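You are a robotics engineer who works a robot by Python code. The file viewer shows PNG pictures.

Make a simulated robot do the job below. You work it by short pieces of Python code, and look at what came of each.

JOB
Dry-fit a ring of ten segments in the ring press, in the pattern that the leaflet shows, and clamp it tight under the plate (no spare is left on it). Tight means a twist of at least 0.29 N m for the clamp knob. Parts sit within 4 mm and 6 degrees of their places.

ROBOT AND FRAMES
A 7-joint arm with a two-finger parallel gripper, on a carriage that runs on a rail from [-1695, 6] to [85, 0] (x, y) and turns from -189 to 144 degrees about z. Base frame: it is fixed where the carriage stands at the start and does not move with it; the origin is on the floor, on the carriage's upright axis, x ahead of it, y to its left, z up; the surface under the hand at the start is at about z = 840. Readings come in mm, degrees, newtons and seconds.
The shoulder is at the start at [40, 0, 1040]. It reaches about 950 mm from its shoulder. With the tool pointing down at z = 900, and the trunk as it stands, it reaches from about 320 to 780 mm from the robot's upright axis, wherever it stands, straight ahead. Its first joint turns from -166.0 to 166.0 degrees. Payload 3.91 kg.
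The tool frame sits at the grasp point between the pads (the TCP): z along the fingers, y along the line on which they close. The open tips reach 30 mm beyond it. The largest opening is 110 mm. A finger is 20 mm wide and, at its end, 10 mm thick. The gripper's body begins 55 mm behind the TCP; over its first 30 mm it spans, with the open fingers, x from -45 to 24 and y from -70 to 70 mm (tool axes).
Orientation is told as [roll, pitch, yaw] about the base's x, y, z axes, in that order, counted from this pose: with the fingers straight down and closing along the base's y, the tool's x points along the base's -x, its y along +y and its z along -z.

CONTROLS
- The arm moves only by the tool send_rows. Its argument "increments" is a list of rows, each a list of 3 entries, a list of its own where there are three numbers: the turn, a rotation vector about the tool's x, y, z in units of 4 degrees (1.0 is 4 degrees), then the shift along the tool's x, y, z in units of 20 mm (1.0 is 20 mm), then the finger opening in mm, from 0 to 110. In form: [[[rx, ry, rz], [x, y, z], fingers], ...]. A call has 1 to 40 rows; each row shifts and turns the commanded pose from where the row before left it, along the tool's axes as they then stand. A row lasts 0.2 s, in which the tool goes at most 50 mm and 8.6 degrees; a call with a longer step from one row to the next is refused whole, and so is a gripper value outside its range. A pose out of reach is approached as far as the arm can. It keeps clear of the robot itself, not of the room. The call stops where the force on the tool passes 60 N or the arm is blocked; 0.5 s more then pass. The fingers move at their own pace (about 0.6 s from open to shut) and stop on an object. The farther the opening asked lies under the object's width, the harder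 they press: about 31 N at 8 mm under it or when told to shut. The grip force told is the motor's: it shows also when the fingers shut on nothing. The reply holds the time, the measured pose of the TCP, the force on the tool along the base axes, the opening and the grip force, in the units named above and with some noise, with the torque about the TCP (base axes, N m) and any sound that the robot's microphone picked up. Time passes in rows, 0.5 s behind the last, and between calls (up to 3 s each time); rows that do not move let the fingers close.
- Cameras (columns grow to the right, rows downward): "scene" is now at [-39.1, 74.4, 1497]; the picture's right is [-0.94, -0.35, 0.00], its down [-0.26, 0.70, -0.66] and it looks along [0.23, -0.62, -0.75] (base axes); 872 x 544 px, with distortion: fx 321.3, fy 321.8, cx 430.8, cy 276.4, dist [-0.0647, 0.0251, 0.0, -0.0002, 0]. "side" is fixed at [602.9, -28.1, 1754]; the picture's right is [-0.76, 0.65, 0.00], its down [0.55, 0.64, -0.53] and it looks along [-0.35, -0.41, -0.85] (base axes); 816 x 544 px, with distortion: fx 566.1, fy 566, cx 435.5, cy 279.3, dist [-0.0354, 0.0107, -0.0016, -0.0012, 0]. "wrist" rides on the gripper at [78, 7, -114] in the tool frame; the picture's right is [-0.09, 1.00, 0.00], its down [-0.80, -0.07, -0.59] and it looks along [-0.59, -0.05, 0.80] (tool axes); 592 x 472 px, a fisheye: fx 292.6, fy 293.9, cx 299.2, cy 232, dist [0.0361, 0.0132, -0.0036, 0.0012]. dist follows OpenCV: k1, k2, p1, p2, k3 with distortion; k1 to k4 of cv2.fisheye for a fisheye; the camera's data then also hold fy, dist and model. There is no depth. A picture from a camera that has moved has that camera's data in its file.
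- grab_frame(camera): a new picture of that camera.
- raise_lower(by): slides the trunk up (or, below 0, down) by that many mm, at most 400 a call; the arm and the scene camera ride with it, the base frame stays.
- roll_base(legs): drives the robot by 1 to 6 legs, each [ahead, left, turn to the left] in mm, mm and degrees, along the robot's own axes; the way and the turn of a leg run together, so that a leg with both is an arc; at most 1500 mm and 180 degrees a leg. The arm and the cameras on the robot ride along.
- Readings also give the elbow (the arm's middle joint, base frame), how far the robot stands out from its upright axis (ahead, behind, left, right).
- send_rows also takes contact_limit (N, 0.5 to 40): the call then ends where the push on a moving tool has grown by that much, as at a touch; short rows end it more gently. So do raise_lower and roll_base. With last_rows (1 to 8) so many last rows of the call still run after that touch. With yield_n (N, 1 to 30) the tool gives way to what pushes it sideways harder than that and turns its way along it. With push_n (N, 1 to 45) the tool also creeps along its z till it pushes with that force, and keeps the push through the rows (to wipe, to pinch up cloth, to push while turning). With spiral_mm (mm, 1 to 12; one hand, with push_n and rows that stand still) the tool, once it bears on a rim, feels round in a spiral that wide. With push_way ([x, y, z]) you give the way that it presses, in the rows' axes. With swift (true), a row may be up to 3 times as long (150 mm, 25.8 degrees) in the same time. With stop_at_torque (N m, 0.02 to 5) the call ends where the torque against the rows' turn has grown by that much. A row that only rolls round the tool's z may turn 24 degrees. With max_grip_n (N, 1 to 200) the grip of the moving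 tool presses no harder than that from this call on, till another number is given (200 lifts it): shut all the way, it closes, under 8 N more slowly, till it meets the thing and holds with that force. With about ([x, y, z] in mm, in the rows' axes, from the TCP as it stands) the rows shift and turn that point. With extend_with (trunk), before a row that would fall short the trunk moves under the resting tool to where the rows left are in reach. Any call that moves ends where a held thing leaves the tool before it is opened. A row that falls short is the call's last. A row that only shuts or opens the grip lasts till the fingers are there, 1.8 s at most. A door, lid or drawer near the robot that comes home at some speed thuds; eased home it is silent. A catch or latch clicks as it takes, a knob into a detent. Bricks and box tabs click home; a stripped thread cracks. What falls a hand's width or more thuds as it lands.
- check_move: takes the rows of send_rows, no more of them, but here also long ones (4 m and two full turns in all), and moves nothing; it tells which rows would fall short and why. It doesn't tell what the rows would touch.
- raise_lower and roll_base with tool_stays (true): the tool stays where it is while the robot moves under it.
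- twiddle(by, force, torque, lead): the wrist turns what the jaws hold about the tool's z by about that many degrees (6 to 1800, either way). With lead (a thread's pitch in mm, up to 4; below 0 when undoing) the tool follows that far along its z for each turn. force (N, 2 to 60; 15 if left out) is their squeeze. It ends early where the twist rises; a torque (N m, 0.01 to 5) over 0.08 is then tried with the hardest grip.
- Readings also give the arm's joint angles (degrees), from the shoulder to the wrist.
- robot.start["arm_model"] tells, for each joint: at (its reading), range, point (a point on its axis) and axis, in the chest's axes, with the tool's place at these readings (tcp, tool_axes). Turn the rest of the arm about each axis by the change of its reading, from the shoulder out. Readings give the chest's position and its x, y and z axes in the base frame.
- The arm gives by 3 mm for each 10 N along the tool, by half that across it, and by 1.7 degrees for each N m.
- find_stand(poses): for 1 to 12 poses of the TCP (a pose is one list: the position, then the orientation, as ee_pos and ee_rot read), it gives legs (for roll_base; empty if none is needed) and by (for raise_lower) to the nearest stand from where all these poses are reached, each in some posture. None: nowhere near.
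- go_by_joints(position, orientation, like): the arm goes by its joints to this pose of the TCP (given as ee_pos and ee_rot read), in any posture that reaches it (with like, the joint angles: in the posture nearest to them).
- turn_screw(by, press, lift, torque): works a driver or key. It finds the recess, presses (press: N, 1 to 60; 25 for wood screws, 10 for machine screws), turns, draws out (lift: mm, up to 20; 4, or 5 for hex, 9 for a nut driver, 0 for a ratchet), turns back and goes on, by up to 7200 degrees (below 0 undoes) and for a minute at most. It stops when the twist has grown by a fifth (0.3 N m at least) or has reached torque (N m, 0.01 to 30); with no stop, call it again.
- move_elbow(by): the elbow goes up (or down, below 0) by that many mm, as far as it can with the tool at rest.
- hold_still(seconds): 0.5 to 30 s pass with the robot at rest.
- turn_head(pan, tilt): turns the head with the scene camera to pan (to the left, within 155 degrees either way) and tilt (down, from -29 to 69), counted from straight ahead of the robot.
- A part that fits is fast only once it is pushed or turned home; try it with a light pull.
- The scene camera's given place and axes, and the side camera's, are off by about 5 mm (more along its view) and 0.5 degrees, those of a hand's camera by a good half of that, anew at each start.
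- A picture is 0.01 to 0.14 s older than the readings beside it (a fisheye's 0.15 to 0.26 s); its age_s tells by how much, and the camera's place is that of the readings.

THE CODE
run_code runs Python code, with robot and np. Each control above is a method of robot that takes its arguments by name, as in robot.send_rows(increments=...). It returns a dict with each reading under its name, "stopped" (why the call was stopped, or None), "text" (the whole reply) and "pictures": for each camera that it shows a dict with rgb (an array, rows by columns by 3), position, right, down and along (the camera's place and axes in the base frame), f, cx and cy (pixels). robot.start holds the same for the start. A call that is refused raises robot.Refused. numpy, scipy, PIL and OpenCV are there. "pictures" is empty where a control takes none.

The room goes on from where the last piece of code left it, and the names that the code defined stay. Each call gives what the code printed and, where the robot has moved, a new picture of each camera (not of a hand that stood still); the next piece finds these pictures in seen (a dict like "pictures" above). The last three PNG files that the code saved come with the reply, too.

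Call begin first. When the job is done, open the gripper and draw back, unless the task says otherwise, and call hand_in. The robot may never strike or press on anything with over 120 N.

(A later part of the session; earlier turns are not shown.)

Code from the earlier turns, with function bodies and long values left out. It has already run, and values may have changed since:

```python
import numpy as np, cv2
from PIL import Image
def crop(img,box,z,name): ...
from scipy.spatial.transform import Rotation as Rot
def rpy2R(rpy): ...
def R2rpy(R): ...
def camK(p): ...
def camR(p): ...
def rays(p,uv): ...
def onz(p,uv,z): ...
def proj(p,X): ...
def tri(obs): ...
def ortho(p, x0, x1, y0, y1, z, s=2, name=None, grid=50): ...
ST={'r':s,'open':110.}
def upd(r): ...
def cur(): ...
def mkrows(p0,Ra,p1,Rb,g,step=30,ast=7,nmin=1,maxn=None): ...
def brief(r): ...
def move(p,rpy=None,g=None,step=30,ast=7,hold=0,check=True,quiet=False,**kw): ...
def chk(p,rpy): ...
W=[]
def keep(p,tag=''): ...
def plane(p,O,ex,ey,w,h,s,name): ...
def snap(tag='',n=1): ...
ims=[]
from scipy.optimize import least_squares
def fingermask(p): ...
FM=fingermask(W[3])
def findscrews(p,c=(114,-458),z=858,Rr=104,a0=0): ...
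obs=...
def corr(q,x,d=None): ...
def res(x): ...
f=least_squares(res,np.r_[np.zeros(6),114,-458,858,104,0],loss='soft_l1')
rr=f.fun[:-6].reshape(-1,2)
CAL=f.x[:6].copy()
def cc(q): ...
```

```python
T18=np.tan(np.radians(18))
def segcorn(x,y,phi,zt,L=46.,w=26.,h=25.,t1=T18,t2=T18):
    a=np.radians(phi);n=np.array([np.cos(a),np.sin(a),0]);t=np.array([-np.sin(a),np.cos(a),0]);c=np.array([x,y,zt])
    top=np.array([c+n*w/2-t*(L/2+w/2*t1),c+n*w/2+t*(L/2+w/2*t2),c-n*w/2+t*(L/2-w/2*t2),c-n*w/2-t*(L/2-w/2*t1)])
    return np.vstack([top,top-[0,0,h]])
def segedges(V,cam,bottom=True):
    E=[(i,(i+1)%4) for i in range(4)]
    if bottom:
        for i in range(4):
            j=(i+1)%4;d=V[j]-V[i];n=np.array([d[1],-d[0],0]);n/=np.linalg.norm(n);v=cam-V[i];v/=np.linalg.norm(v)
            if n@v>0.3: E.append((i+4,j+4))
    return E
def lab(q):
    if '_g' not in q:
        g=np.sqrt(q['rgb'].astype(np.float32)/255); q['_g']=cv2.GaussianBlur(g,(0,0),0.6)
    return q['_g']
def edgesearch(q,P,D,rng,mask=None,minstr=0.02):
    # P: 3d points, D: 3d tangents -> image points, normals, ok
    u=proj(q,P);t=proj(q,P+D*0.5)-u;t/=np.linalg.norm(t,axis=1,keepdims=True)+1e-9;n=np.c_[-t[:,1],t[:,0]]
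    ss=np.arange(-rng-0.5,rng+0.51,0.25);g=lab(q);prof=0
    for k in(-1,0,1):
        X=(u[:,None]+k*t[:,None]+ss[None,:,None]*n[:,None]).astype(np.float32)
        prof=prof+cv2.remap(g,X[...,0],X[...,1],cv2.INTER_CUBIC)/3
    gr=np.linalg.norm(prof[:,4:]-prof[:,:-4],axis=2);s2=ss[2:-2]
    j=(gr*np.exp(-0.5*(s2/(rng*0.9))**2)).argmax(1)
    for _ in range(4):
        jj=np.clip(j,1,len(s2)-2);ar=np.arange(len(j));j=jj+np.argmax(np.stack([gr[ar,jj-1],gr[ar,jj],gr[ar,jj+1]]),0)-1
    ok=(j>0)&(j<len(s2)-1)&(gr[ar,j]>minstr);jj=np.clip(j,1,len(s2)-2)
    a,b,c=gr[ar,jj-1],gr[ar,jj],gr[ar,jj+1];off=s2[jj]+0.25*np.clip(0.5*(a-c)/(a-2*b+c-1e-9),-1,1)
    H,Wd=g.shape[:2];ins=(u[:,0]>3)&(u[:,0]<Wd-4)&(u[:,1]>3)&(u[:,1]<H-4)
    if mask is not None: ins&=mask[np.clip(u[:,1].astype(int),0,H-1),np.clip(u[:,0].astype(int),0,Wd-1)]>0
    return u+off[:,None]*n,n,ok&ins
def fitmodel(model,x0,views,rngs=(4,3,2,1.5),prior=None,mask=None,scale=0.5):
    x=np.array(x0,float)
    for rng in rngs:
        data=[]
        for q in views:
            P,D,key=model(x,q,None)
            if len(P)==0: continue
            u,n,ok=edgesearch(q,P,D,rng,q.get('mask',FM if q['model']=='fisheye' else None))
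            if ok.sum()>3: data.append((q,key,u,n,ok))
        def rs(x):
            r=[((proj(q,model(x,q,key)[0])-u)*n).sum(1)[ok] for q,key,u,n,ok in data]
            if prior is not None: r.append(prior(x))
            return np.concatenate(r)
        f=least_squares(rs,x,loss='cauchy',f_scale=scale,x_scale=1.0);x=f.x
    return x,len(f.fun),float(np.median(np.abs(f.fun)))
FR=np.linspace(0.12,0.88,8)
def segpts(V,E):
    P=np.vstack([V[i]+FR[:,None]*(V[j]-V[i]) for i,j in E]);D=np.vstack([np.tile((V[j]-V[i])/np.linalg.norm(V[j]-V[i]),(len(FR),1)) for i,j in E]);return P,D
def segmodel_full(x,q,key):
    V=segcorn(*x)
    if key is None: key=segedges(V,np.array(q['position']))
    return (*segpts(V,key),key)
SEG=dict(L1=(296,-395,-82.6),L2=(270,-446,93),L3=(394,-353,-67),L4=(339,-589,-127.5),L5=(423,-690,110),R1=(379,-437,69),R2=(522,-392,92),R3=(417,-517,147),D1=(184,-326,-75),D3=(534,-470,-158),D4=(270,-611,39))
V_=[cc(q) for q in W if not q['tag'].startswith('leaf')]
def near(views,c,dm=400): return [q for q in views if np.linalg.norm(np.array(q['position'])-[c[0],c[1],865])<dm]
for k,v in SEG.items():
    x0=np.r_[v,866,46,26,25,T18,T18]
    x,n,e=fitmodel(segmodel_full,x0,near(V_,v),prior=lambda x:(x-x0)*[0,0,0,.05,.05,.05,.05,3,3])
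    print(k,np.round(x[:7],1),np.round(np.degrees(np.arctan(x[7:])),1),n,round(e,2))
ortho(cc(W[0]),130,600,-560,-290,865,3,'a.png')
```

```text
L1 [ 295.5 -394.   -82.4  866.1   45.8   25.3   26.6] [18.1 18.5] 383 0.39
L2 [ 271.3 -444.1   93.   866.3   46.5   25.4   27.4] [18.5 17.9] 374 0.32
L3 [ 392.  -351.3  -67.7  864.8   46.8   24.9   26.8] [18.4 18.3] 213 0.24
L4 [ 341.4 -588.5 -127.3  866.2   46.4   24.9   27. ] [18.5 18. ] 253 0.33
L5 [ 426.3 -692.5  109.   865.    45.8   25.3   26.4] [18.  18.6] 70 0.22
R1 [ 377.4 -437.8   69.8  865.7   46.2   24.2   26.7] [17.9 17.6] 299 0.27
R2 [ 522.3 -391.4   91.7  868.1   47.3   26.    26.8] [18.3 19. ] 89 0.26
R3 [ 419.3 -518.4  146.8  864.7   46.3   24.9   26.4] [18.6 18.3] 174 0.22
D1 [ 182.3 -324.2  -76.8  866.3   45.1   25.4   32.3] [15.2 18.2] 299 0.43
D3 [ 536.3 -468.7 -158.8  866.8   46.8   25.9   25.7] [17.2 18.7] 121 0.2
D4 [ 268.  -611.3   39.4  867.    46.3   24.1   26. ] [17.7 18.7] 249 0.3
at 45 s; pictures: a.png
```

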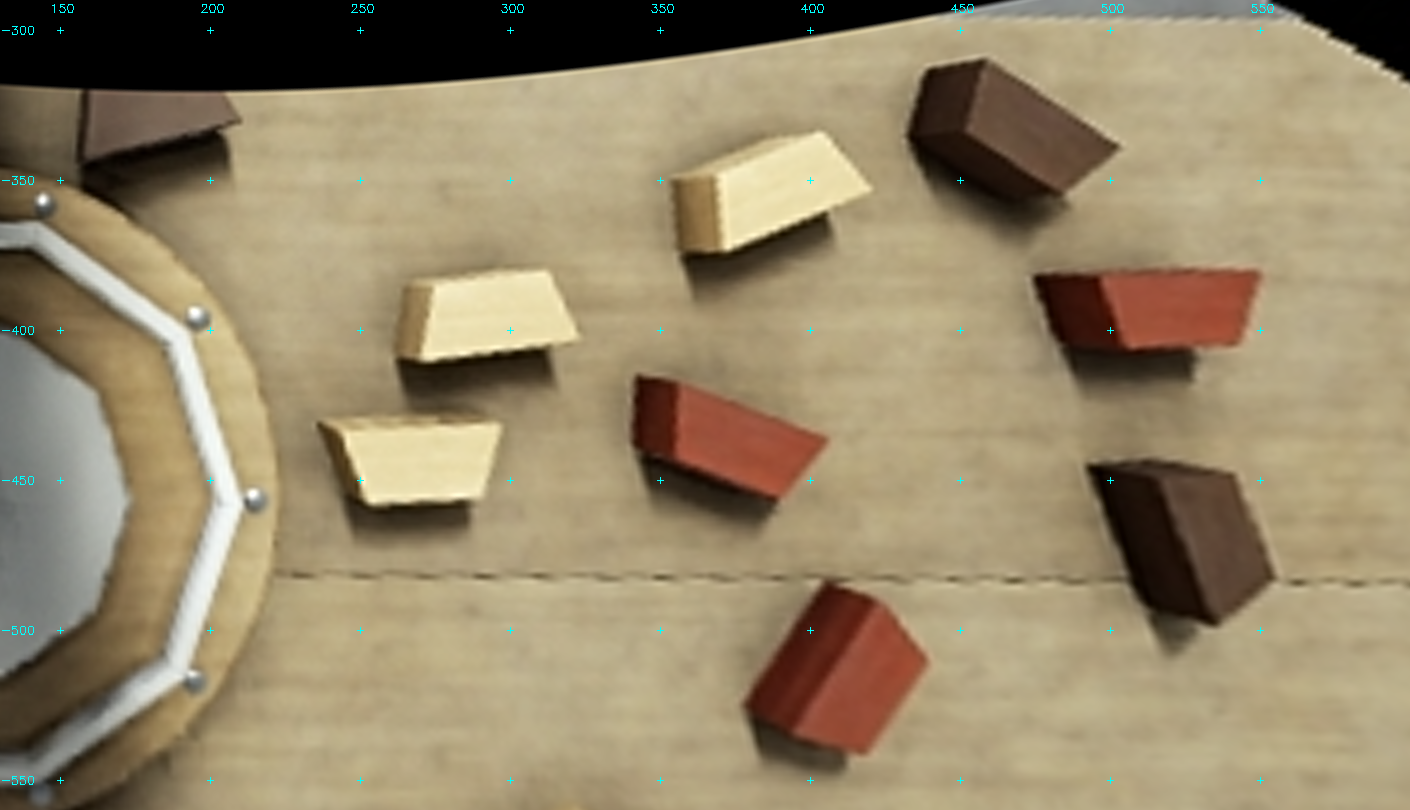

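```python
PC=np.array([113.8,-458.1])
def radial_profile(q,k,z,name=None):
    a=np.radians(18+36*k);n=np.array([np.cos(a),np.sin(a),0]);t=np.array([-n[1],n[0],0])
    rs=np.arange(45,120,0.125);ts=np.arange(-8,8,0.25)
    X=np.r_[PC,z]+rs[None,:,None]*n+ts[:,None,None]*t
    uv=proj(q,X.reshape(-1,3)).astype(np.float32).reshape(len(ts),len(rs),2)
    im=cv2.remap(q['rgb'],uv[...,0],uv[...,1],cv2.INTER_CUBIC)
    v=np.array(q['position'])-(np.r_[PC,z]+72*n)
    return im,(v@n)/v[2]
L=[]
for i in [3,4,5,6,7,8,10,11,13,14,15,16,17]:
    q=cc(W[i])
    for k in range(10):
        a=np.radians(18+36*k);u=proj(q,[[PC[0]+r*np.cos(a),PC[1]+r*np.sin(a),858] for r in(50,72,100)]).astype(int)
        if (u<5).any() or (u[:,0]>585).any() or (u[:,1]>460).any() or not FM[u[:,1],u[:,0]].all(): continue
        im,sl=radial_profile(q,k,858);L.append((sl,i,k,im))
L.sort(key=lambda t:t[0]);print(len(L))
sel=L[::max(1,len(L)//30)]+L[-3:]
out=[]
for sl,i,k,im in sel:
    im=cv2.resize(im[16:48],(1200,32)).copy();cv2.putText(im,f'{sl:.2f} v{i} k{k}',(1050,20),0,0.5,(0,255,255),1);out.append(im)
out=np.vstack(out)
for r in range(50,120,5):
    cv2.line(out,((r-45)*16,0),((r-45)*16,8),(255,0,0),1);cv2.putText(out,str(r),((r-45)*16-8,22),0,0.45,(255,0,0),1)
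    cv2.line(out,((r-45)*16,len(out)-10),((r-45)*16,len(out)),(255,0,0),1)
Image.fromarray(out).save('a.png')
```

```text
80
at 45 s; pictures: a.png
```

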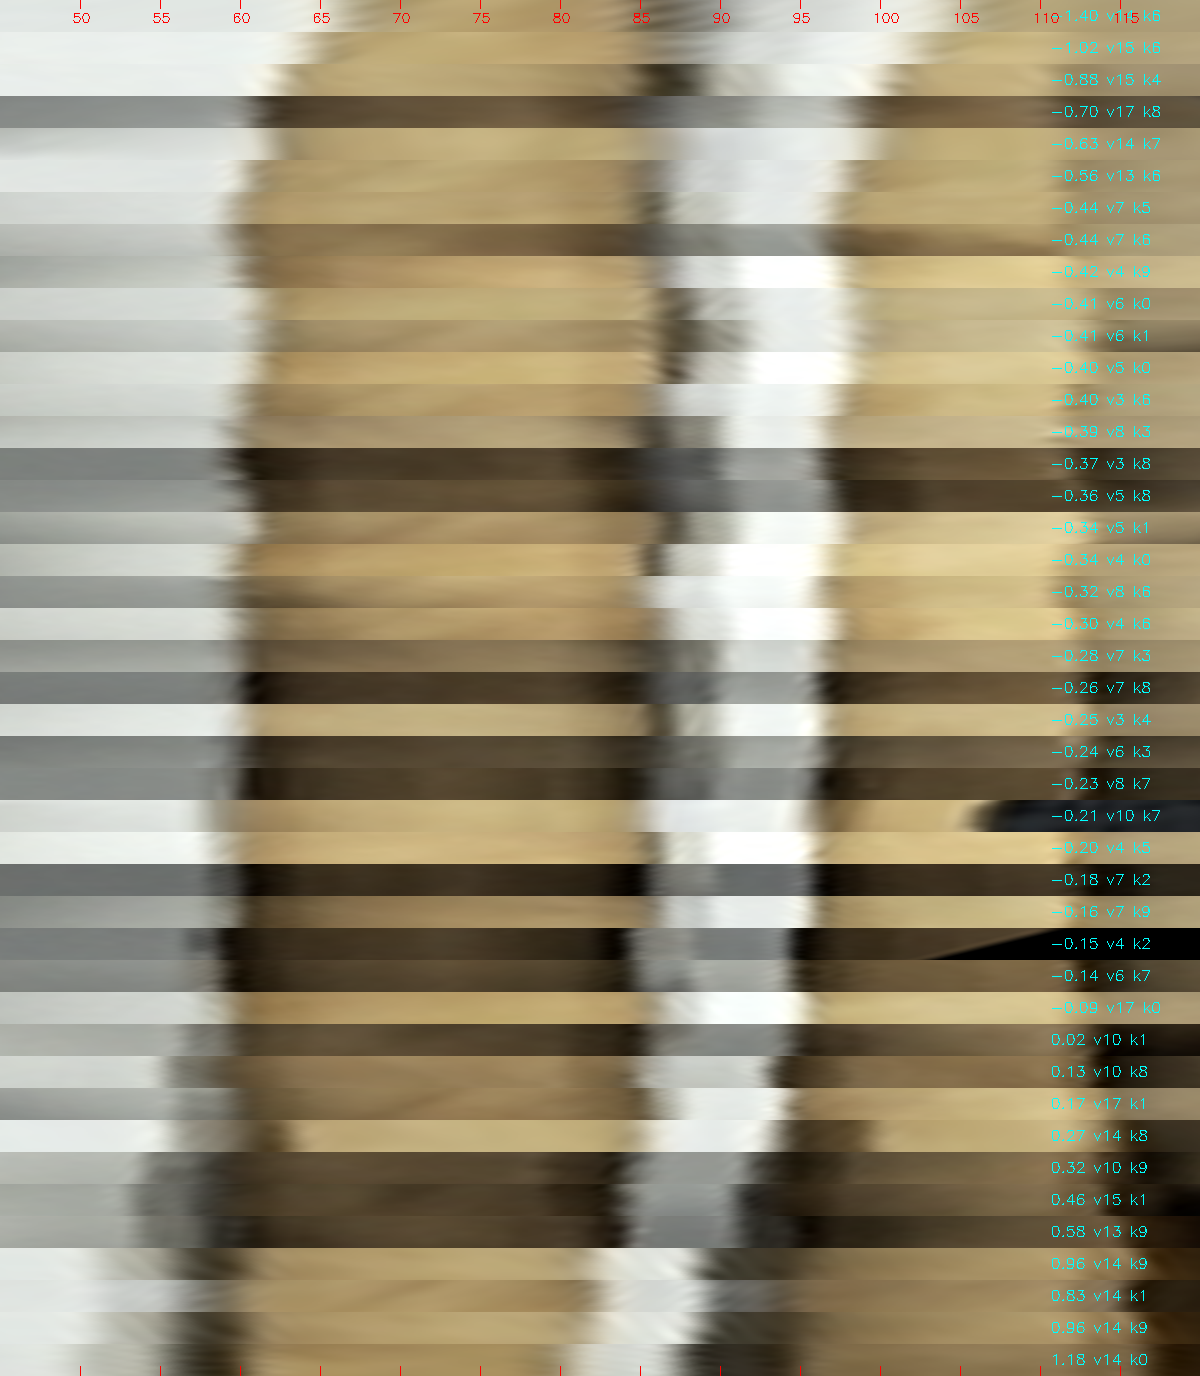

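```python
# rod top
o=[(cc(W[17]),(180+628/5-.5,50+928/5-.5)),(cc(W[15]),(30+224/4-.5,40+682/4-.5))]
for i,(X,Y) in [(10,(1214-1125,543-375)),(3,(182,198)),(5,(959-750,177)),(8,(540-375,547-375))]:
    o.append((cc(W[i]),proj(cc(W[i]),[-10+X/1.5,-340-Y/1.5,858])[0]))
print('rod top',tri(o))
SEG=dict(L1=(295.5,-394,-82.4),L2=(271.3,-444.1,93),L3=(392,-351.3,-67.7),L4=(341.4,-588.5,-127.3),L5=(426.3,-692.5,109),R1=(377.4,-437.8,69.8),R2=(522.3,-391.4,91.7),R3=(419.3,-518.4,146.8),D1=(182.3,-324.2,-76.8),D2=(475,-333,57),D3=(536.3,-468.7,-158.8),D4=(268,-611.3,39.4))
for k in ['D1','D2','D3','D4']:
    out=[]
    for q in [cc(W[i]) for i in (0,6,10,11,13,14,15,16,17)]:
        u=proj(q,[*SEG[k][:2],866])[0].round().astype(int)
        if 3<u[0]<588 and 3<u[1]<400 and FM[u[1],u[0]]:
            c=q['rgb'][u[1]-2:u[1]+3,u[0]-2:u[0]+3].reshape(-1,3).mean(0); out.append((int(c[0]),round(c[1]/c[0],2),round(c[2]/c[0],2)))
    print(k,[tuple(map(float,t)) for t in out])
move([300,-515,1000],[0,0,-90],g=0,quiet=True)
move([300,-515,885],[0,0,-90],g=0)
q=snap('closed')
r=move([300,-515,862],[0,0,-90],g=0,step=1,contact_limit=3)
r=upd(robot.hold_still(seconds=1));brief(r)
q=snap('touch');print(q['position'])
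move([300,-515,960],[0,0,-90],g=0)
crop(q['rgb'],(200,120,400,290),5,'a.png')
```

```text
rod top (array([ 114.05058523, -458.21876098,  933.26464985]), [0.2, 0.3, 0.7, 0.4, 1.1, 0.9])
D1 [(133.0, 0.86, 0.73), (108.0, 0.9, 0.79), (49.0, 0.75, 0.59), (88.0, 0.83, 0.68), (117.0, 0.82, 0.67)]
D2 [(100.0, 0.76, 0.6), (109.0, 0.78, 0.61)]
D3 [(93.0, 0.75, 0.57), (96.0, 0.76, 0.59), (99.0, 0.76, 0.58)]
D4 [(88.0, 0.75, 0.58), (66.0, 0.77, 0.6), (86.0, 0.78, 0.62), (44.0, 0.75, 0.57), (74.0, 0.76, 0.59)]
t 48.1 pos [299.2, -517.3, 883.6] rot [0.1, 0.3, -90.1] F [0.1, 1.3, 0.3] T [0.0, -0.01, -0.01] open 0.1 gf 24.7 J [67.3, 42.3, 5.8, 89.0, -5.0, 49.2, 30.3]  
    joints allow a turn about the tool's z of [180.0, -240.0]
t 52.5 pos [299.5, -515.0, 870.3] rot [0.1, 0.3, -90.1] F [0.0, -0.1, 0.5] T [-0.02, 0.02, 0.04] open 0.1 gf 23.8 J [67.1, 43.2, 5.5, 89.7, -5.0, 47.5, 30.3] STOP stopped in row 17: the force on the tool changed by as much as was asked; the commanded pose now lies on the row's line, as far along as the tool got
    joints allow a turn about the tool's z of [180.0, -240.0]
    stopped in row 17 the force on the tool changed by as much as was asked; the commanded pose now lies on the row's line, as far along as the tool got
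t 53.5 pos [299.5, -515.1, 870.3] rot [0.1, 0.3, -90.1] F [-0.1, 0.2, -0.1] T [-0.03, 0.0, -0.02] open 0.1 gf 24.7 J [67.1, 43.2, 5.5, 89.7, -5.0, 47.5, 30.3]  
    mean force [0.09, 0.09, 0.04]
[ 305.4 -437.1  983.9]
t 55.0 pos [299.5, -514.9, 958.5] rot [-0.2, -0.5, -90.0] F [0.9, -0.2, -0.4] T [-0.01, 0.03, 0.0] open 0.1 gf 24.1 J [66.5, 35.7, 5.0, 87.1, -4.0, 57.0, 29.8]  
    joints allow a turn about the tool's z of [180.0, -240.0]
at 55 s; pictures: scene, wrist, side, a.png
```

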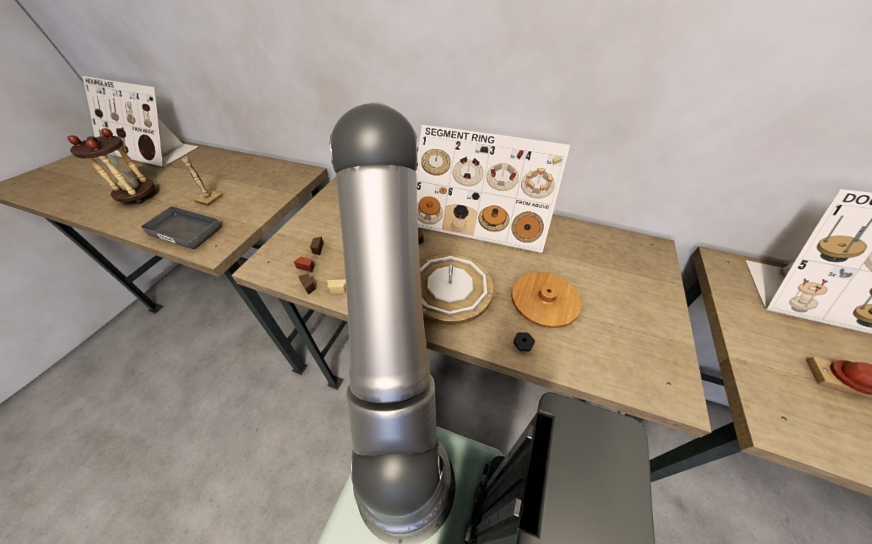

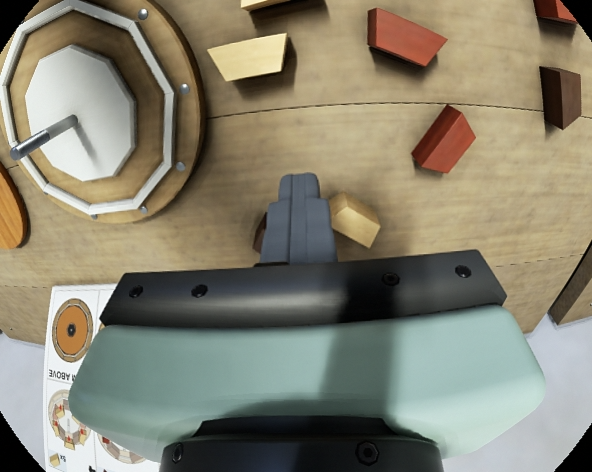

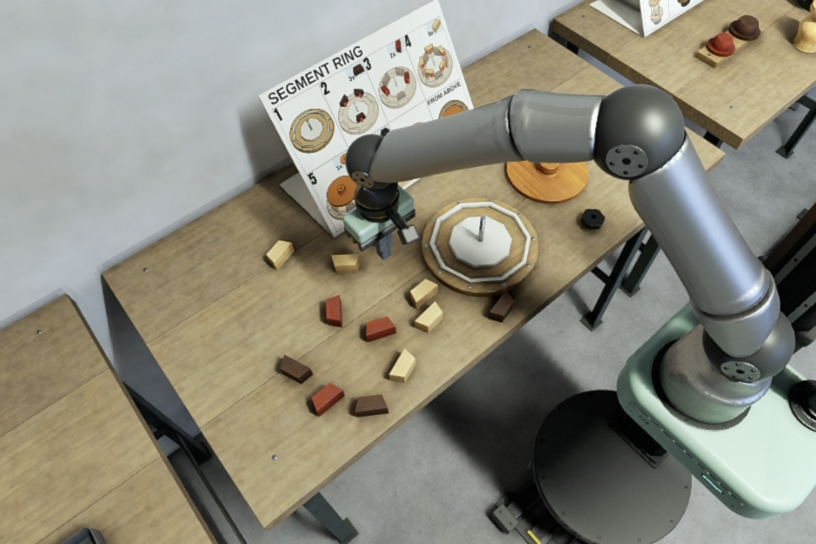

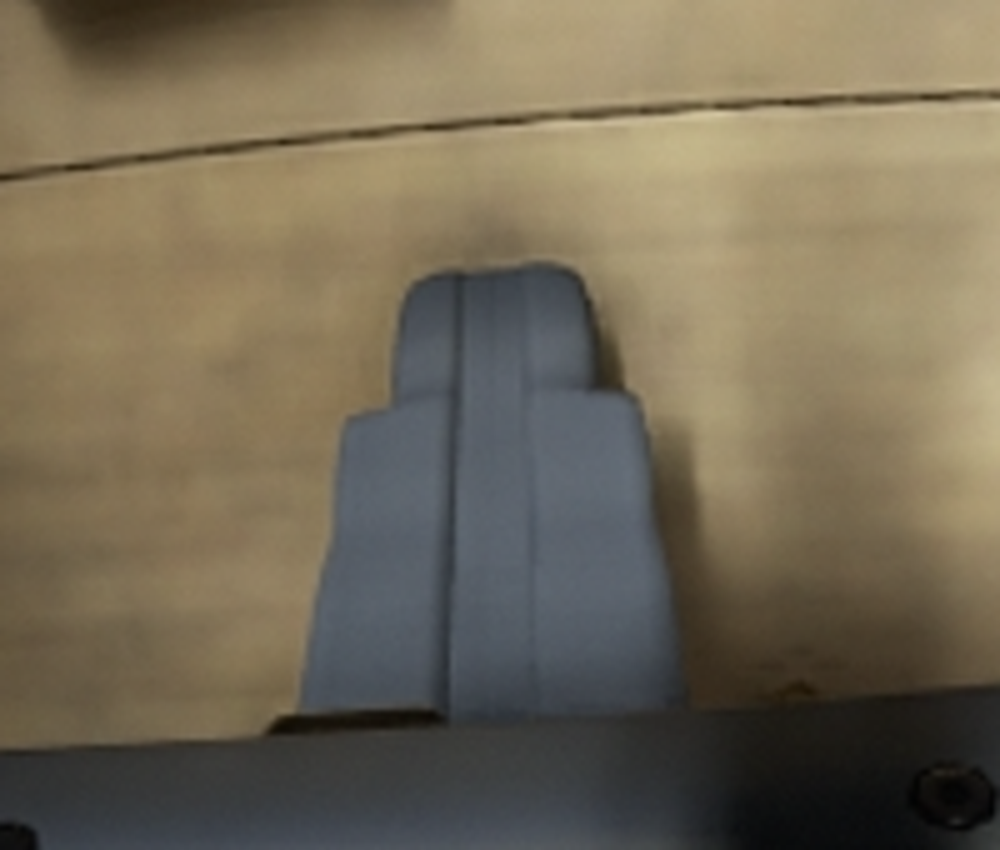

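```python
Wp=[q for q in W[3:]]
MP=np.mean([q['Rt'].T@(q['position']-q['tcp']) for q in Wp],0)
MR=Rot.from_matrix(np.array([q['Rt'].T@camR(q) for q in Wp])).mean().as_matrix()
print(MP)
def eecam(q):
    o=dict(q);o['position']=q['tcp']+q['Rt']@MP;o['right'],o['down'],o['along']=(q['Rt']@MR).T;return o
def res2(x):
    r=[];cs={}
    for i,k,u in obs:
        if i==0: continue
        if i not in cs: cs[i]=corr(eecam(W[i]),x)
        a=np.radians(36*k+x[10]);X=[x[6]+x[9]*np.cos(a),x[7]+x[9]*np.sin(a),x[8]]
        r+=list(proj(cs[i],X)[0]-u)
    return np.r_[r,x[:3]/3*0.6,x[3:6]/0.3*0.6]
f2=least_squares(res2,np.r_[np.zeros(6),114,-458,858,104,0],loss='soft_l1')
print(np.round(f2.x,2),np.std(f2.fun))
for q in W[-2:]: print(np.round(q['Rt'].T@(q['position']-q['tcp']),1))
# camera in the tool frame
tq=dict(W[-1]);tq['position']=MP;tq['right'],tq['down'],tq['along']=MR.T;tq=cc(tq)
print(proj(tq,[[10,0,30],[10,0,20],[10,0,0],[10,55,30],[10,-55,30]]))
print(onz(tq,[(200+494/5-.5,120+270/5-.5)],30))
crop(W[17]['rgb'],(170,150,230,220),10,'a.png');crop(W[17]['rgb'],(380,150,440,220),10,'b.png')
for i in range(4):
    r=upd(robot.hold_still(seconds=0.5));p=robot.grab_frame(camera='wrist')['pictures']['wrist'];t,R=cur()
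    print(r['ee_pos'],r['ee_rot'],p['position'],np.round(R.T@(p['position']-t),1))
```

```text
[  78.17638881    6.96674639 -113.65626098]
[ 7.8000e-01  1.2000e-01  1.1100e+00 -5.0000e-02 -3.4000e-01  1.0000e-01
  1.1303e+02 -4.5817e+02  8.5488e+02  1.0632e+02 -2.4000e-01] 0.5880376853467398
[  78.8    8.2 -112.4]
[  78.6    6.  -113.2]
[[298.12034161 174.95006594]
 [298.02798503 183.47030263]
 [297.81037599 203.86030661]
 [397.52016002 168.76265631]
 [201.92727262 184.65431951]]
[[10.85693219  0.17710558 30.        ]]
[299.6, -514.9, 958.9] [-0.2, -0.5, -90.0] [ 307.9 -435.6 1070.9] [  78.3    7.9 -112.7]
[299.5, -514.9, 958.8] [-0.2, -0.5, -90.0] [ 307.9 -435.6 1070.8] [  78.3    8.  -112.7]
[299.5, -514.9, 958.8] [-0.2, -0.5, -90.0] [ 307.9 -435.6 1070.8] [  78.3    8.  -112.7]
[299.5, -514.9, 958.8] [-0.2, -0.5, -90.0] [ 307.9 -435.6 1070.8] [  78.3    8.  -112.7]
at 57 s; pictures: scene, wrist, side, a.png, b.png
```

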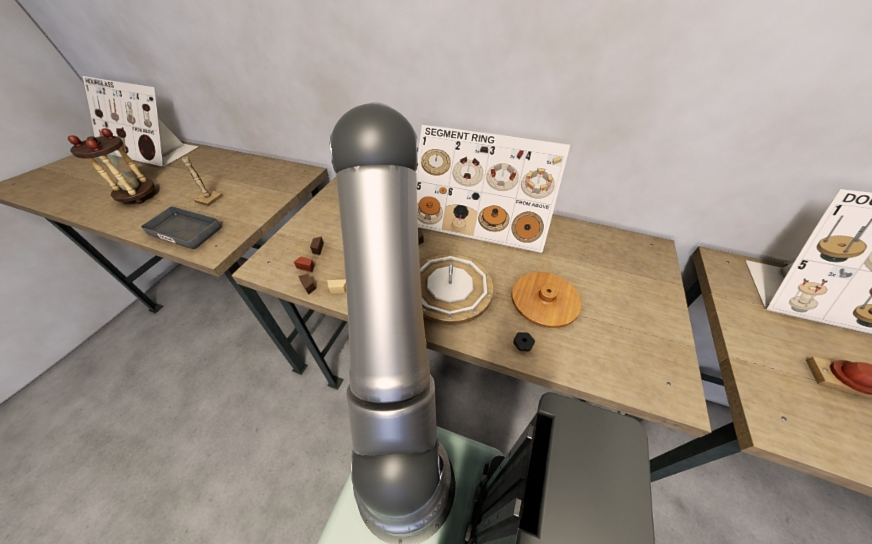

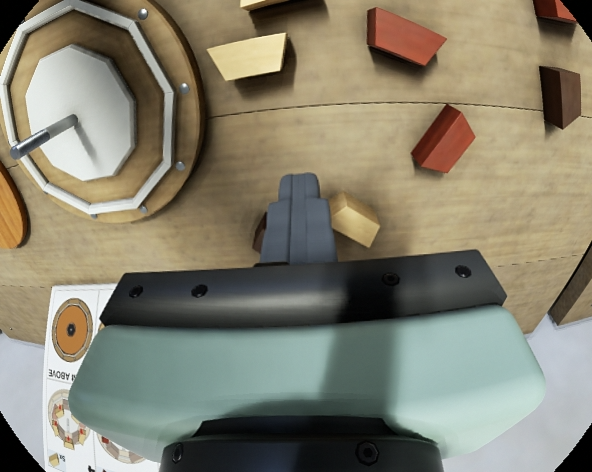

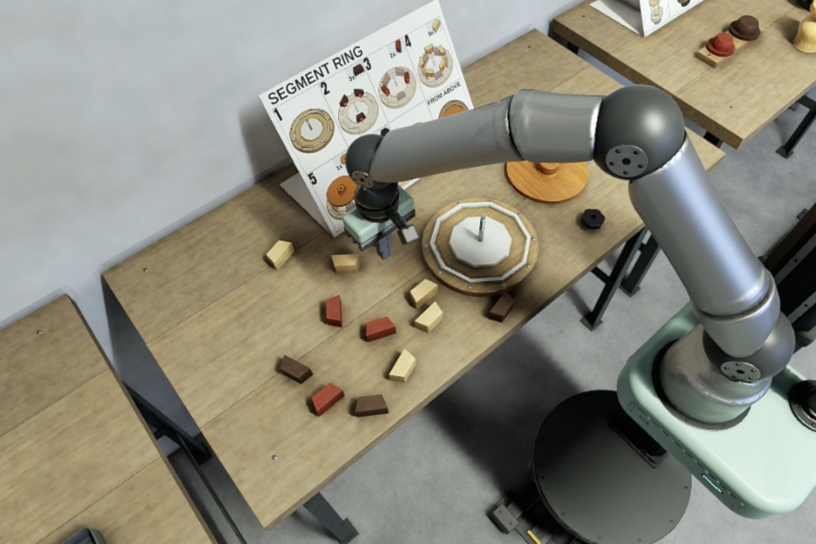

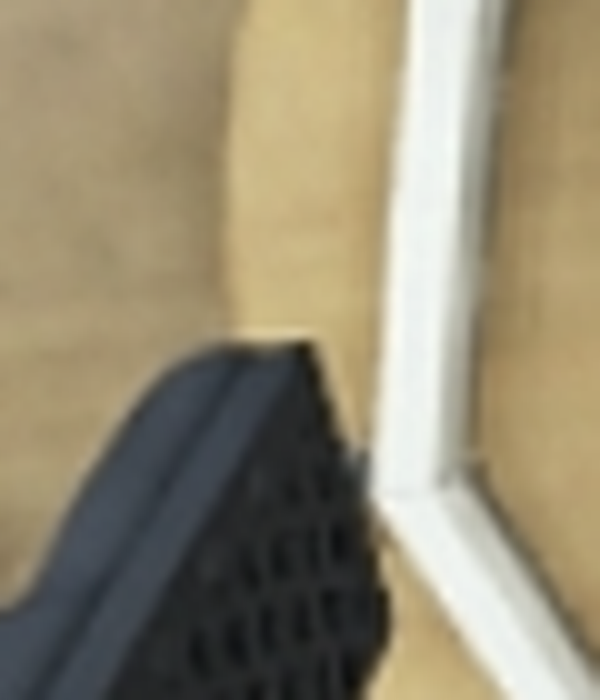

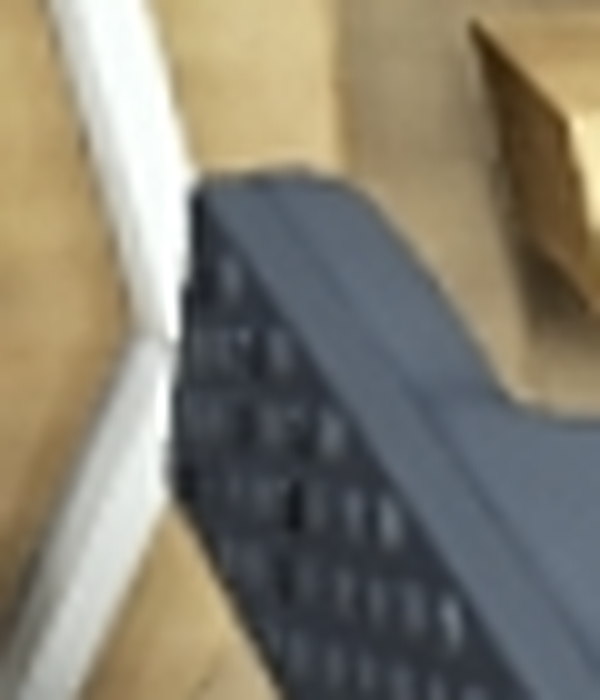

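```python
def chroma(q):
    o=dict(q);a=cv2.GaussianBlur(q['rgb'].astype(np.float32),(0,0),0.6)+4
    c=a[...,2]/(a[...,0]);o['_g']=np.dstack([c,c,c]).astype(np.float32)*0.6;return o
PP=dict(r1=59.7,r2=85.7,r3=94.7,c=2.6,h=7.,h1=2.5)
TS=np.linspace(-0.8,0.8,9)
def presspts(x,y,z,rot,cam,P=PP,key=None):
    pts=[];D=[];kk=[];m=0
    prof=[[(P['r1'],0),(P['r1'],P['h1']),(P['r1']-P['c'],P['h'])],[(P['r2'],0),(P['r2'],P['h1']),(P['r2']+P['c'],P['h'])],[(P['r3'],0),(P['r3'],P['h'])]]
    for k in range(10):
        a=np.radians(18+36*k+rot);n=np.array([np.cos(a),np.sin(a),0]);t=np.array([-n[1],n[0],0]);c=np.array([x,y,z])
        for pr,sg in zip(prof,(1,-1,1)):
            if key is None:
                v=cam-(c+n*pr[0][0]);sl=(v@n)/v[2];j=int(np.argmax([sg*(r-sl*h) for r,h in pr]))
            else: j=key[m]
            m+=1;kk.append(j);r,h=pr[j]
            pts.append(c+n*r+[0,0,h]+TS[:,None]*r*T18*t);D.append(np.tile(t,(len(TS),1)))
    return np.vstack(pts),np.vstack(D),kk
idx=[3,4,5,6,7,8,10,13,14,15,17]
VW=[chroma(cc(W[i])) for i in idx]
for n_,q in enumerate(VW): q['n']=n_
names=list(PP)
def mfull(x,q,key):
    P=dict(zip(names,x[:6]));d=x[8+2*q['n']:10+2*q['n']]
    return presspts(113.8+d[0],-458.1+d[1],x[6],x[7],np.array(q['position']),P,key)
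x0=np.r_[[PP[k] for k in names],858,0,np.zeros(2*len(VW))]
x,n,e=fitmodel(mfull,x0,VW,rngs=(3,2),prior=lambda x:(x-x0)*np.r_[np.full(8,0.2),np.full(2*len(VW),1.)])
print(dict(zip(names,np.round(x[:6],2))),x[6:8],n,e);print(np.round(x[8:].reshape(-1,2),2))
```

```text
{'r1': np.float64(59.66), 'r2': np.float64(85.09), 'r3': np.float64(94.26), 'c': np.float64(2.18), 'h': np.float64(5.62), 'h1': np.float64(1.78)} [ 8.58783248e+02 -2.63763444e-01] 2451 0.21948867348998463
[[-0.47 -0.04]
 [ 0.22 -0.95]
 [ 0.97  0.46]
 [ 0.62  0.88]
 [ 0.31  0.24]
 [ 0.27 -0.18]
 [-0.6   0.4 ]
 [ 0.48 -0.21]
 [-0.18 -0.72]
 [-0.47 -0.63]
 [ 0.15  0.44]]
at 57 s; pictures: none, as the robot has not moved
```

```python
PP=dict(zip(names,x[:6]));PZ=858.3;RM=72.45;PC=np.array([113.8,-458.1]);PROT=-0.2
SL,SW,SH=46.3,25.,26.4
BODY=np.ones((472,592),np.uint8)
cv2.fillPoly(BODY,[np.array([(0,472),(0,330),(92,300),(105,265),(500,243),(520,300),(592,330),(592,472)])],0)
yy,xx=np.mgrid[:472,:592];BODY[np.hypot(xx-299,yy-232)>335]=0
def hull(m,q,V,grow=2):
    V=np.array(V);Vv=np.vstack([V]+[(V[i]+V[j])[None]/2 for i in range(len(V)) for j in range(i)])
    u=proj(q,Vv);h=cv2.convexHull(np.round(u).astype(np.int32));cv2.fillConvexPoly(m,h,0)
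    if grow: cv2.polylines(m,[h],True,0,2*grow)
def boxv(xr,yr,zr): return np.array([[a,b,c] for a in xr for b in yr for c in zr],float)
def handmask(g):
    m=BODY.copy()
    for sg in(1,-1):
        hull(m,tq,boxv((-11,11),(sg*g/2,sg*(g/2+11)),(0,30.5)));hull(m,tq,boxv((-12,12),(sg*g/2,sg*(g/2+17)),(-55,8)))
    return m
def look():
    r=upd(robot.hold_still(seconds=0.5))
    q=dict(robot.grab_frame(camera='wrist')['pictures']['wrist']);q['tcp'],q['Rt']=cur()
    q=cc(eecam(q)) if False else cc(q)
    # tool pose that belongs to this camera pose
    q['cR']=camR(q)@camR(tq).T;q['cp']=q['position']-q['cR']@tq['position']
    q['mask']=handmask(r['opening']);ST['q']=q;return q
def yawof(R): return np.degrees(np.arctan2(R[1,1],R[0,1]))-90
def wrap(a): return (a+180)%360-180
def fitseg(q,v,zt,freez=False,rngs=(6,4,2.5,1.5),bottom=True):
    def m(x,q,key):
        V=segcorn(x[0],x[1],x[2],x[3],SL,SW,SH)
        if key is None: key=segedges(V,np.array(q['position']),bottom)
        return (*segpts(V,key),key)
    x0=np.r_[v,zt]
    return fitmodel(m,x0,[q],rngs=rngs,prior=lambda x:(x-x0)*[.01,.01,.01,0.1 if freez else 2])
def draw(q,Vs=(),pts=None,box=(190,70,410,260),z=5,name='a.png'):
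    x0,y0,x1,y1=box;im=cv2.resize(q['rgb'][y0:y1,x0:x1],None,fx=z,fy=z,interpolation=cv2.INTER_CUBIC)
    im=(255*(im/255.)**0.75).astype(np.uint8)
    T=lambda X:np.round((proj(q,X)-[x0,y0]+0.5)*z-0.5).astype(int)
    for V in Vs:
        P,_=segpts(V,segedges(V,np.array(q['position'])))
        for u in T(P): cv2.circle(im,tuple(map(int,u)),2,(0,255,0),-1)
    if pts is not None:
        for u in T(pts): cv2.circle(im,tuple(map(int,u)),2,(255,0,255),-1)
    if name: Image.fromarray(im).save(name)
    return im
def goto(p,yaw,g=None,step=40,fine=True,**kw):
    r=move(p,[0,0,yaw],g=g,step=step,ast=8,hold=1,quiet=True,**kw)
    if fine and not r['stopped']:
        t,R=cur()
        if np.linalg.norm(t-p)>0.7 or np.linalg.norm(Rot.from_matrix(R.T@rpy2R([0,0,yaw])).as_rotvec(degrees=True))>0.3:
            r=move(p,[0,0,yaw],g=g,hold=1,quiet=True)
    ST['yaw']=yaw
    if r['stopped']: raise RuntimeError(r['stopped'])
    return r
ST['yaw']=-90
def travel(xy,yaw,z=1005,g=None):
    t,R=cur();y0=ST['yaw']
    if t[2]<z-3: goto([t[0],t[1],z],y0,fine=False)
    n=int(np.ceil(abs(yaw-y0)/150)) or 1
    for i in range(1,n+1):
        goto([*(t[:2]+(np.array(xy)-t[:2])*i/n),z],y0+(yaw-y0)*i/n,g=g,fine=False)
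def hoverseg(k,yaw0,g=42):
    x,y,phi=SEG[k];travel((x,y),yaw0,g=g);goto([x,y,915],yaw0,g=g)
    q=look();v,n,e=fitseg(q,SEG[k],866.2)
    print(k,'fit',np.round(v,1),n,round(e,2),'tool',np.round(q['cp'],1),round(yawof(q['cR']),1));brief(ST['r'])
    draw(q,[segcorn(*v,SL,SW,SH)]);ST['v']=v;return v
hoverseg('D2',-33)
```

```text
D2 fit [ 473.2 -335.6   68.6  866.2] 10 0.12 tool [ 473.8 -334.6  915.4] -32.9
t 62.2 pos [473.8, -335.0, 914.6] rot [0.3, 0.1, -32.9] F [-0.4, -0.2, 0.4] T [0.02, 0.02, -0.03] open 42.3 gf 0.1 J [51.8, 37.0, 19.5, 95.4, -14.7, 50.3, 6.4]  
    mean force [0.18, 0.02, -0.07]
at 62 s; pictures: scene, wrist, side, a.png
```

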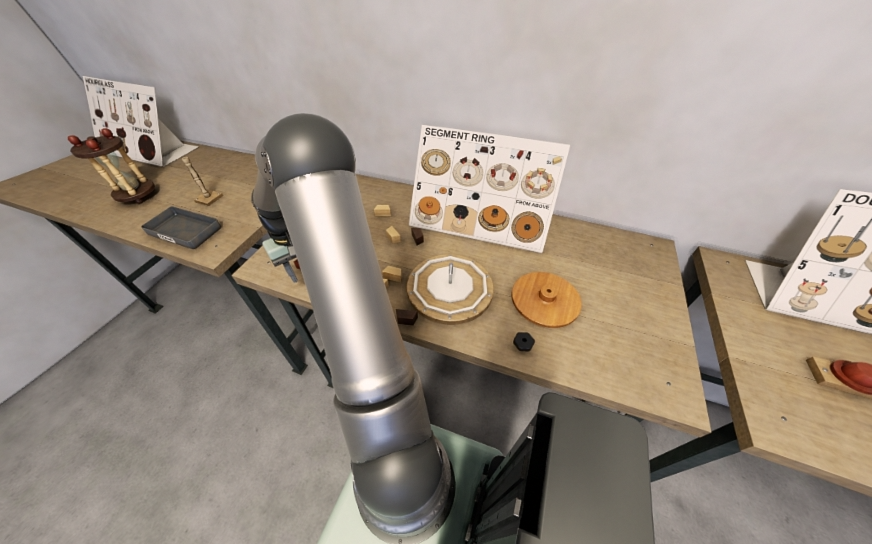

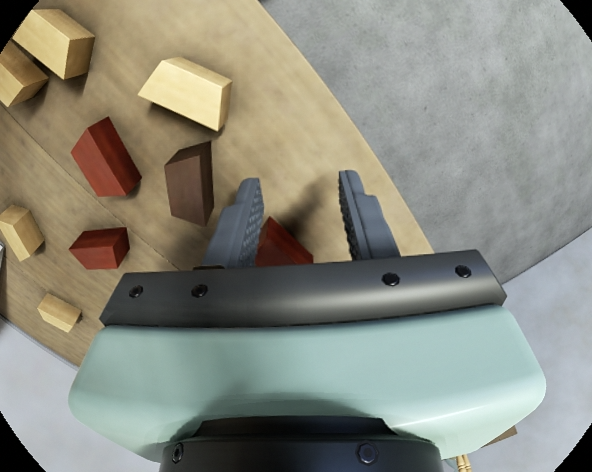

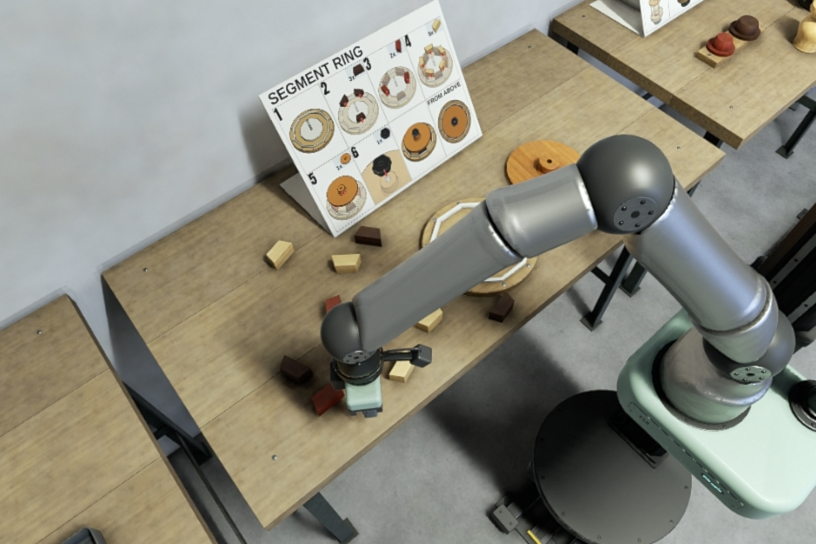

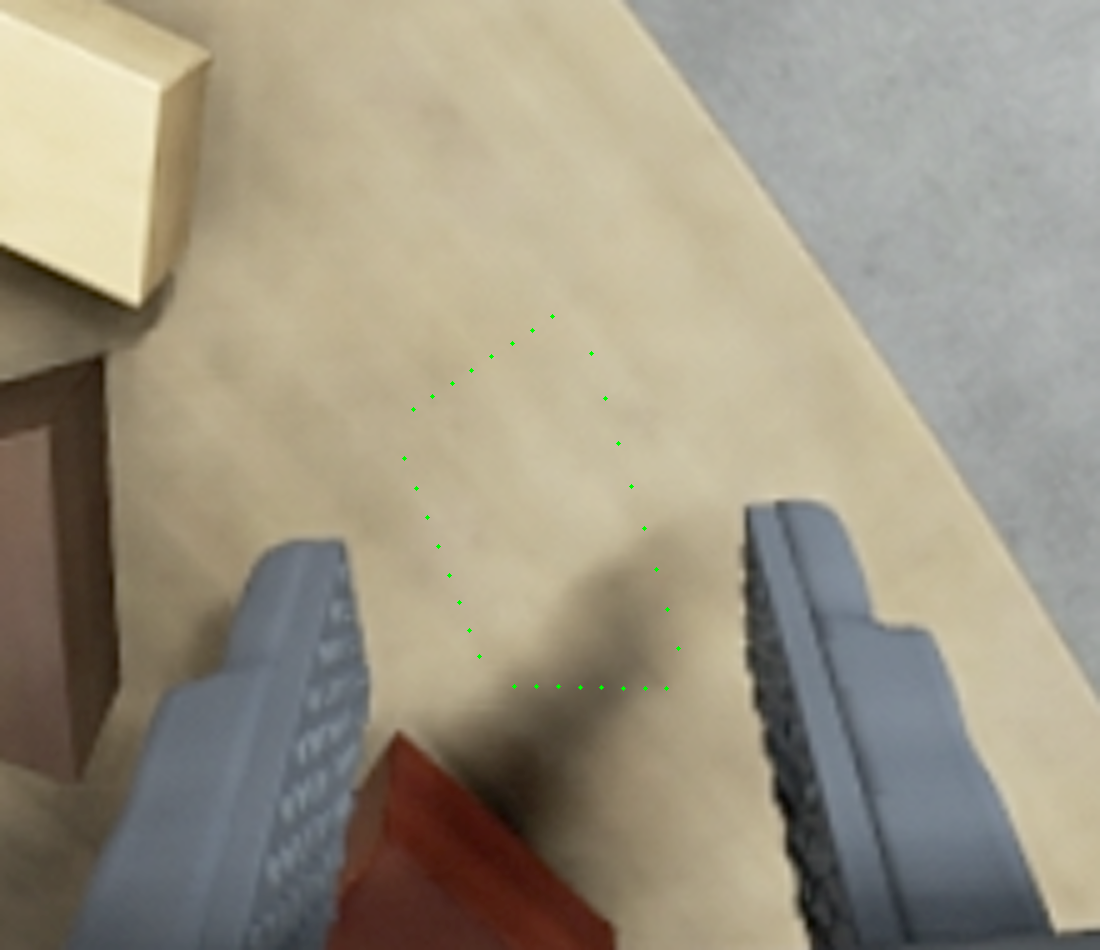

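```python
q0=ST['q']
ortho(q0,230,600,-600,-270,866,2.5,'a.png')
goto([474,-335,1005],-33,fine=False)
goto([430,-430,1050],-90,fine=False)
q=look();brief(ST['r'])
ortho(q,130,620,-620,-270,866,2.5,'b.png')
```

```text
t 66.1 pos [429.2, -430.0, 1048.9] rot [0.1, -0.3, -90.1] F [0.4, 0.0, 0.6] T [0.04, 0.01, 0.0] open 42.3 gf 0.0 J [52.7, 31.4, 7.4, 79.2, -4.2, 69.5, 45.1]  
    mean force [0.0, -0.32, 0.2]
at 66 s; pictures: scene, wrist, side, a.png, b.png
```

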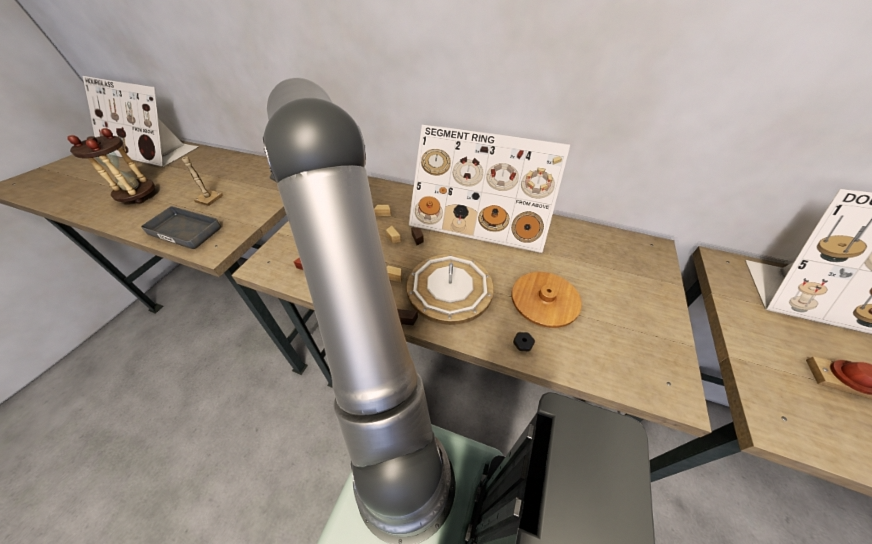

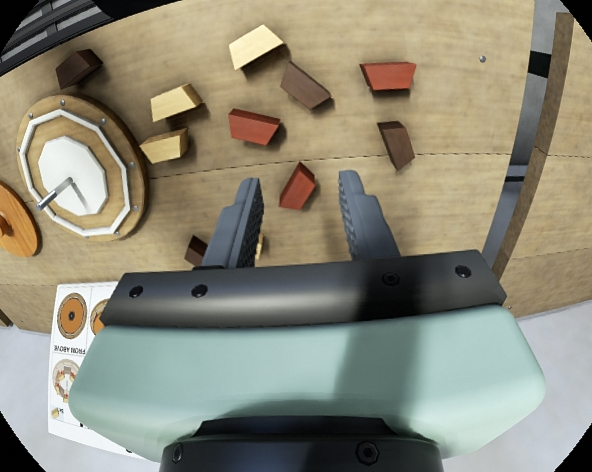

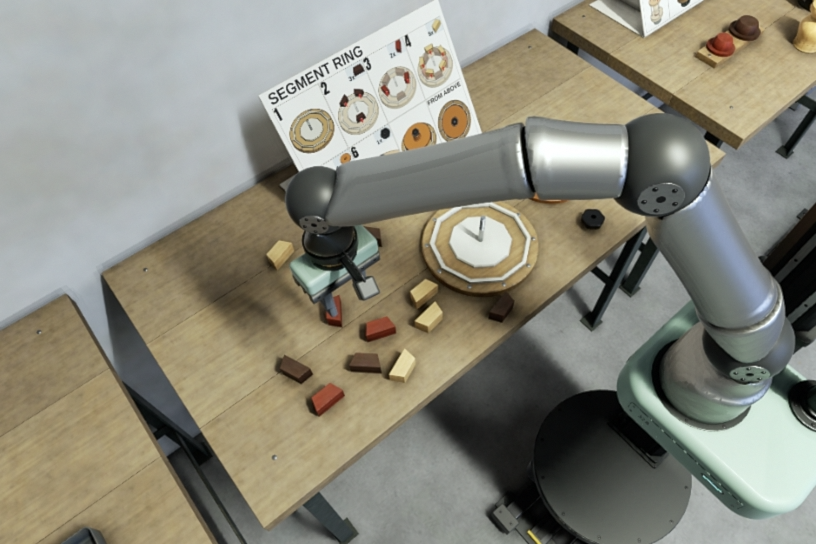

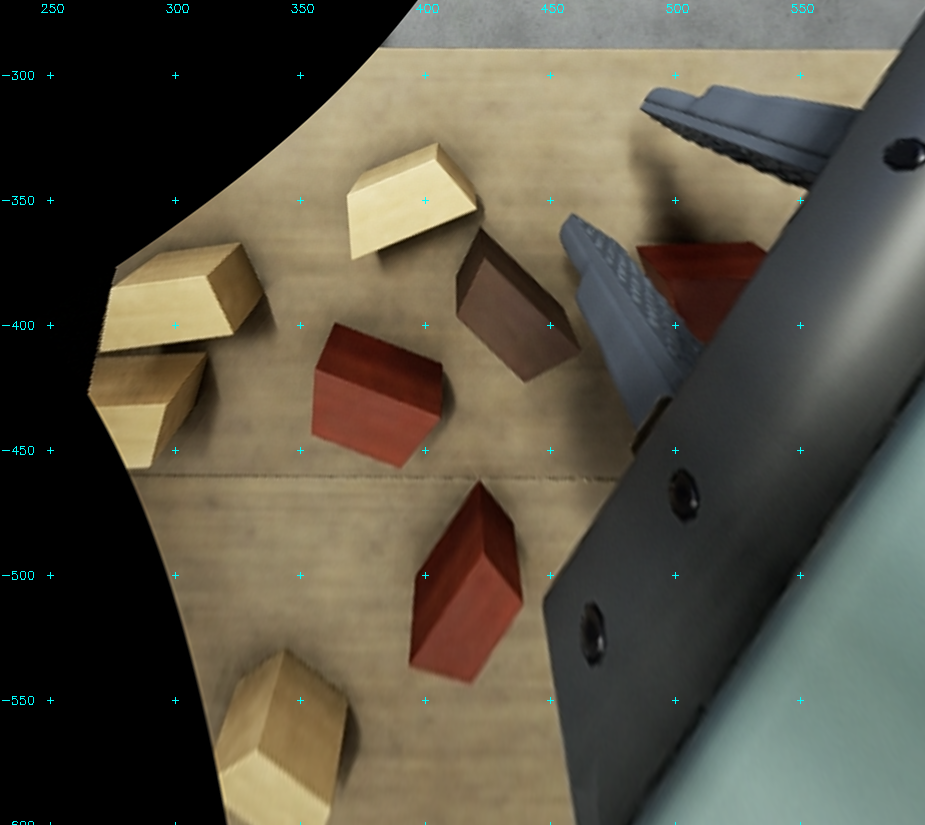

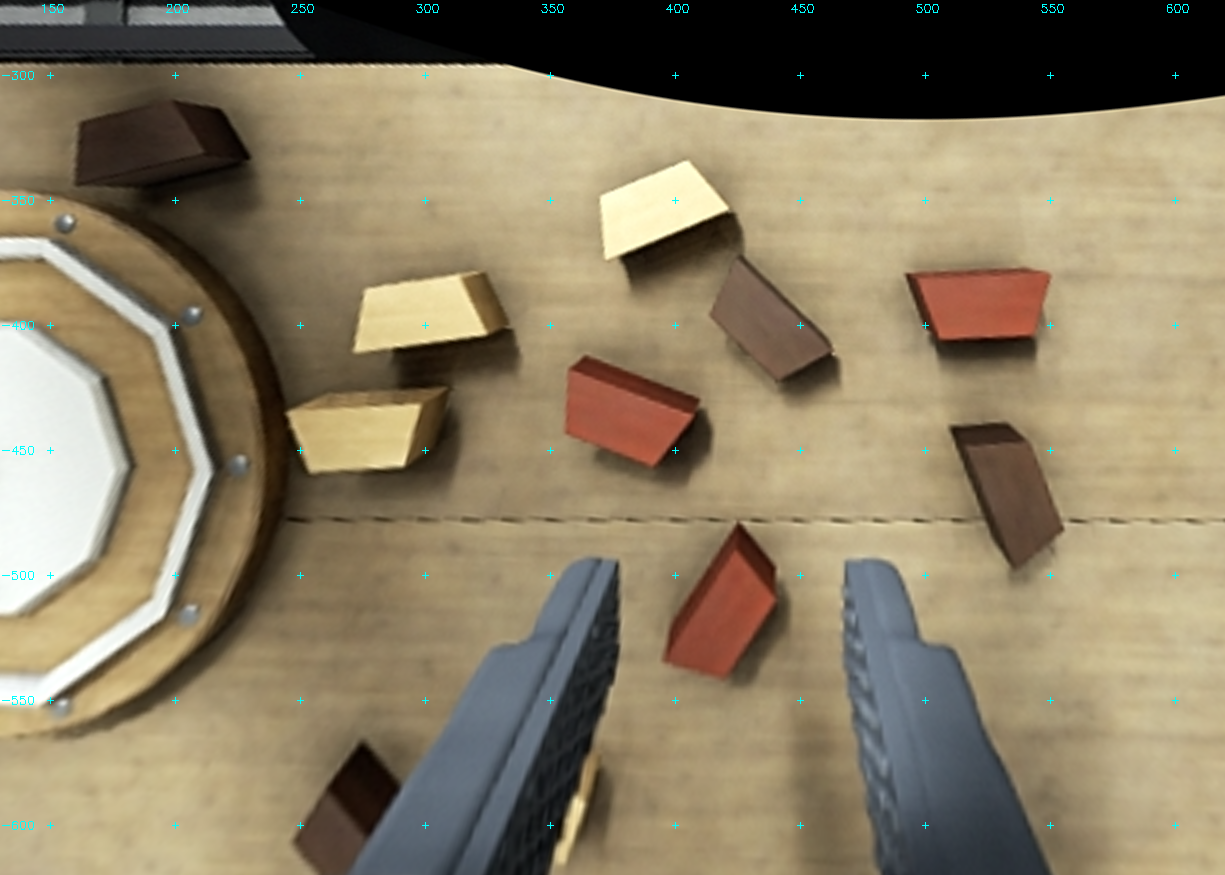

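```python
v,n,e=fitseg(q,(437,-398,47),866.2);print(v,n,e)
SEG['D2']=tuple(v[:3])
hoverseg('D2',v[2]-90)
```

```text
[ 436.44235649 -399.06835149   46.02426077  866.27591665] 33 0.2655690898239023
D2 fit [ 436.4 -400.4   46.2  866.2] 36 0.22 tool [ 436.7 -400.4  914.4] -44.1
t 69.9 pos [435.9, -398.7, 914.8] rot [0.0, -0.2, -44.0] F [-0.1, -0.4, -0.3] T [0.01, 0.03, -0.03] open 42.3 gf 0.0 J [57.1, 38.2, 16.9, 92.4, -13.5, 51.2, 8.8]  
    mean force [0.04, -0.04, 0.14]
at 70 s; pictures: scene, wrist, side, a.png
```

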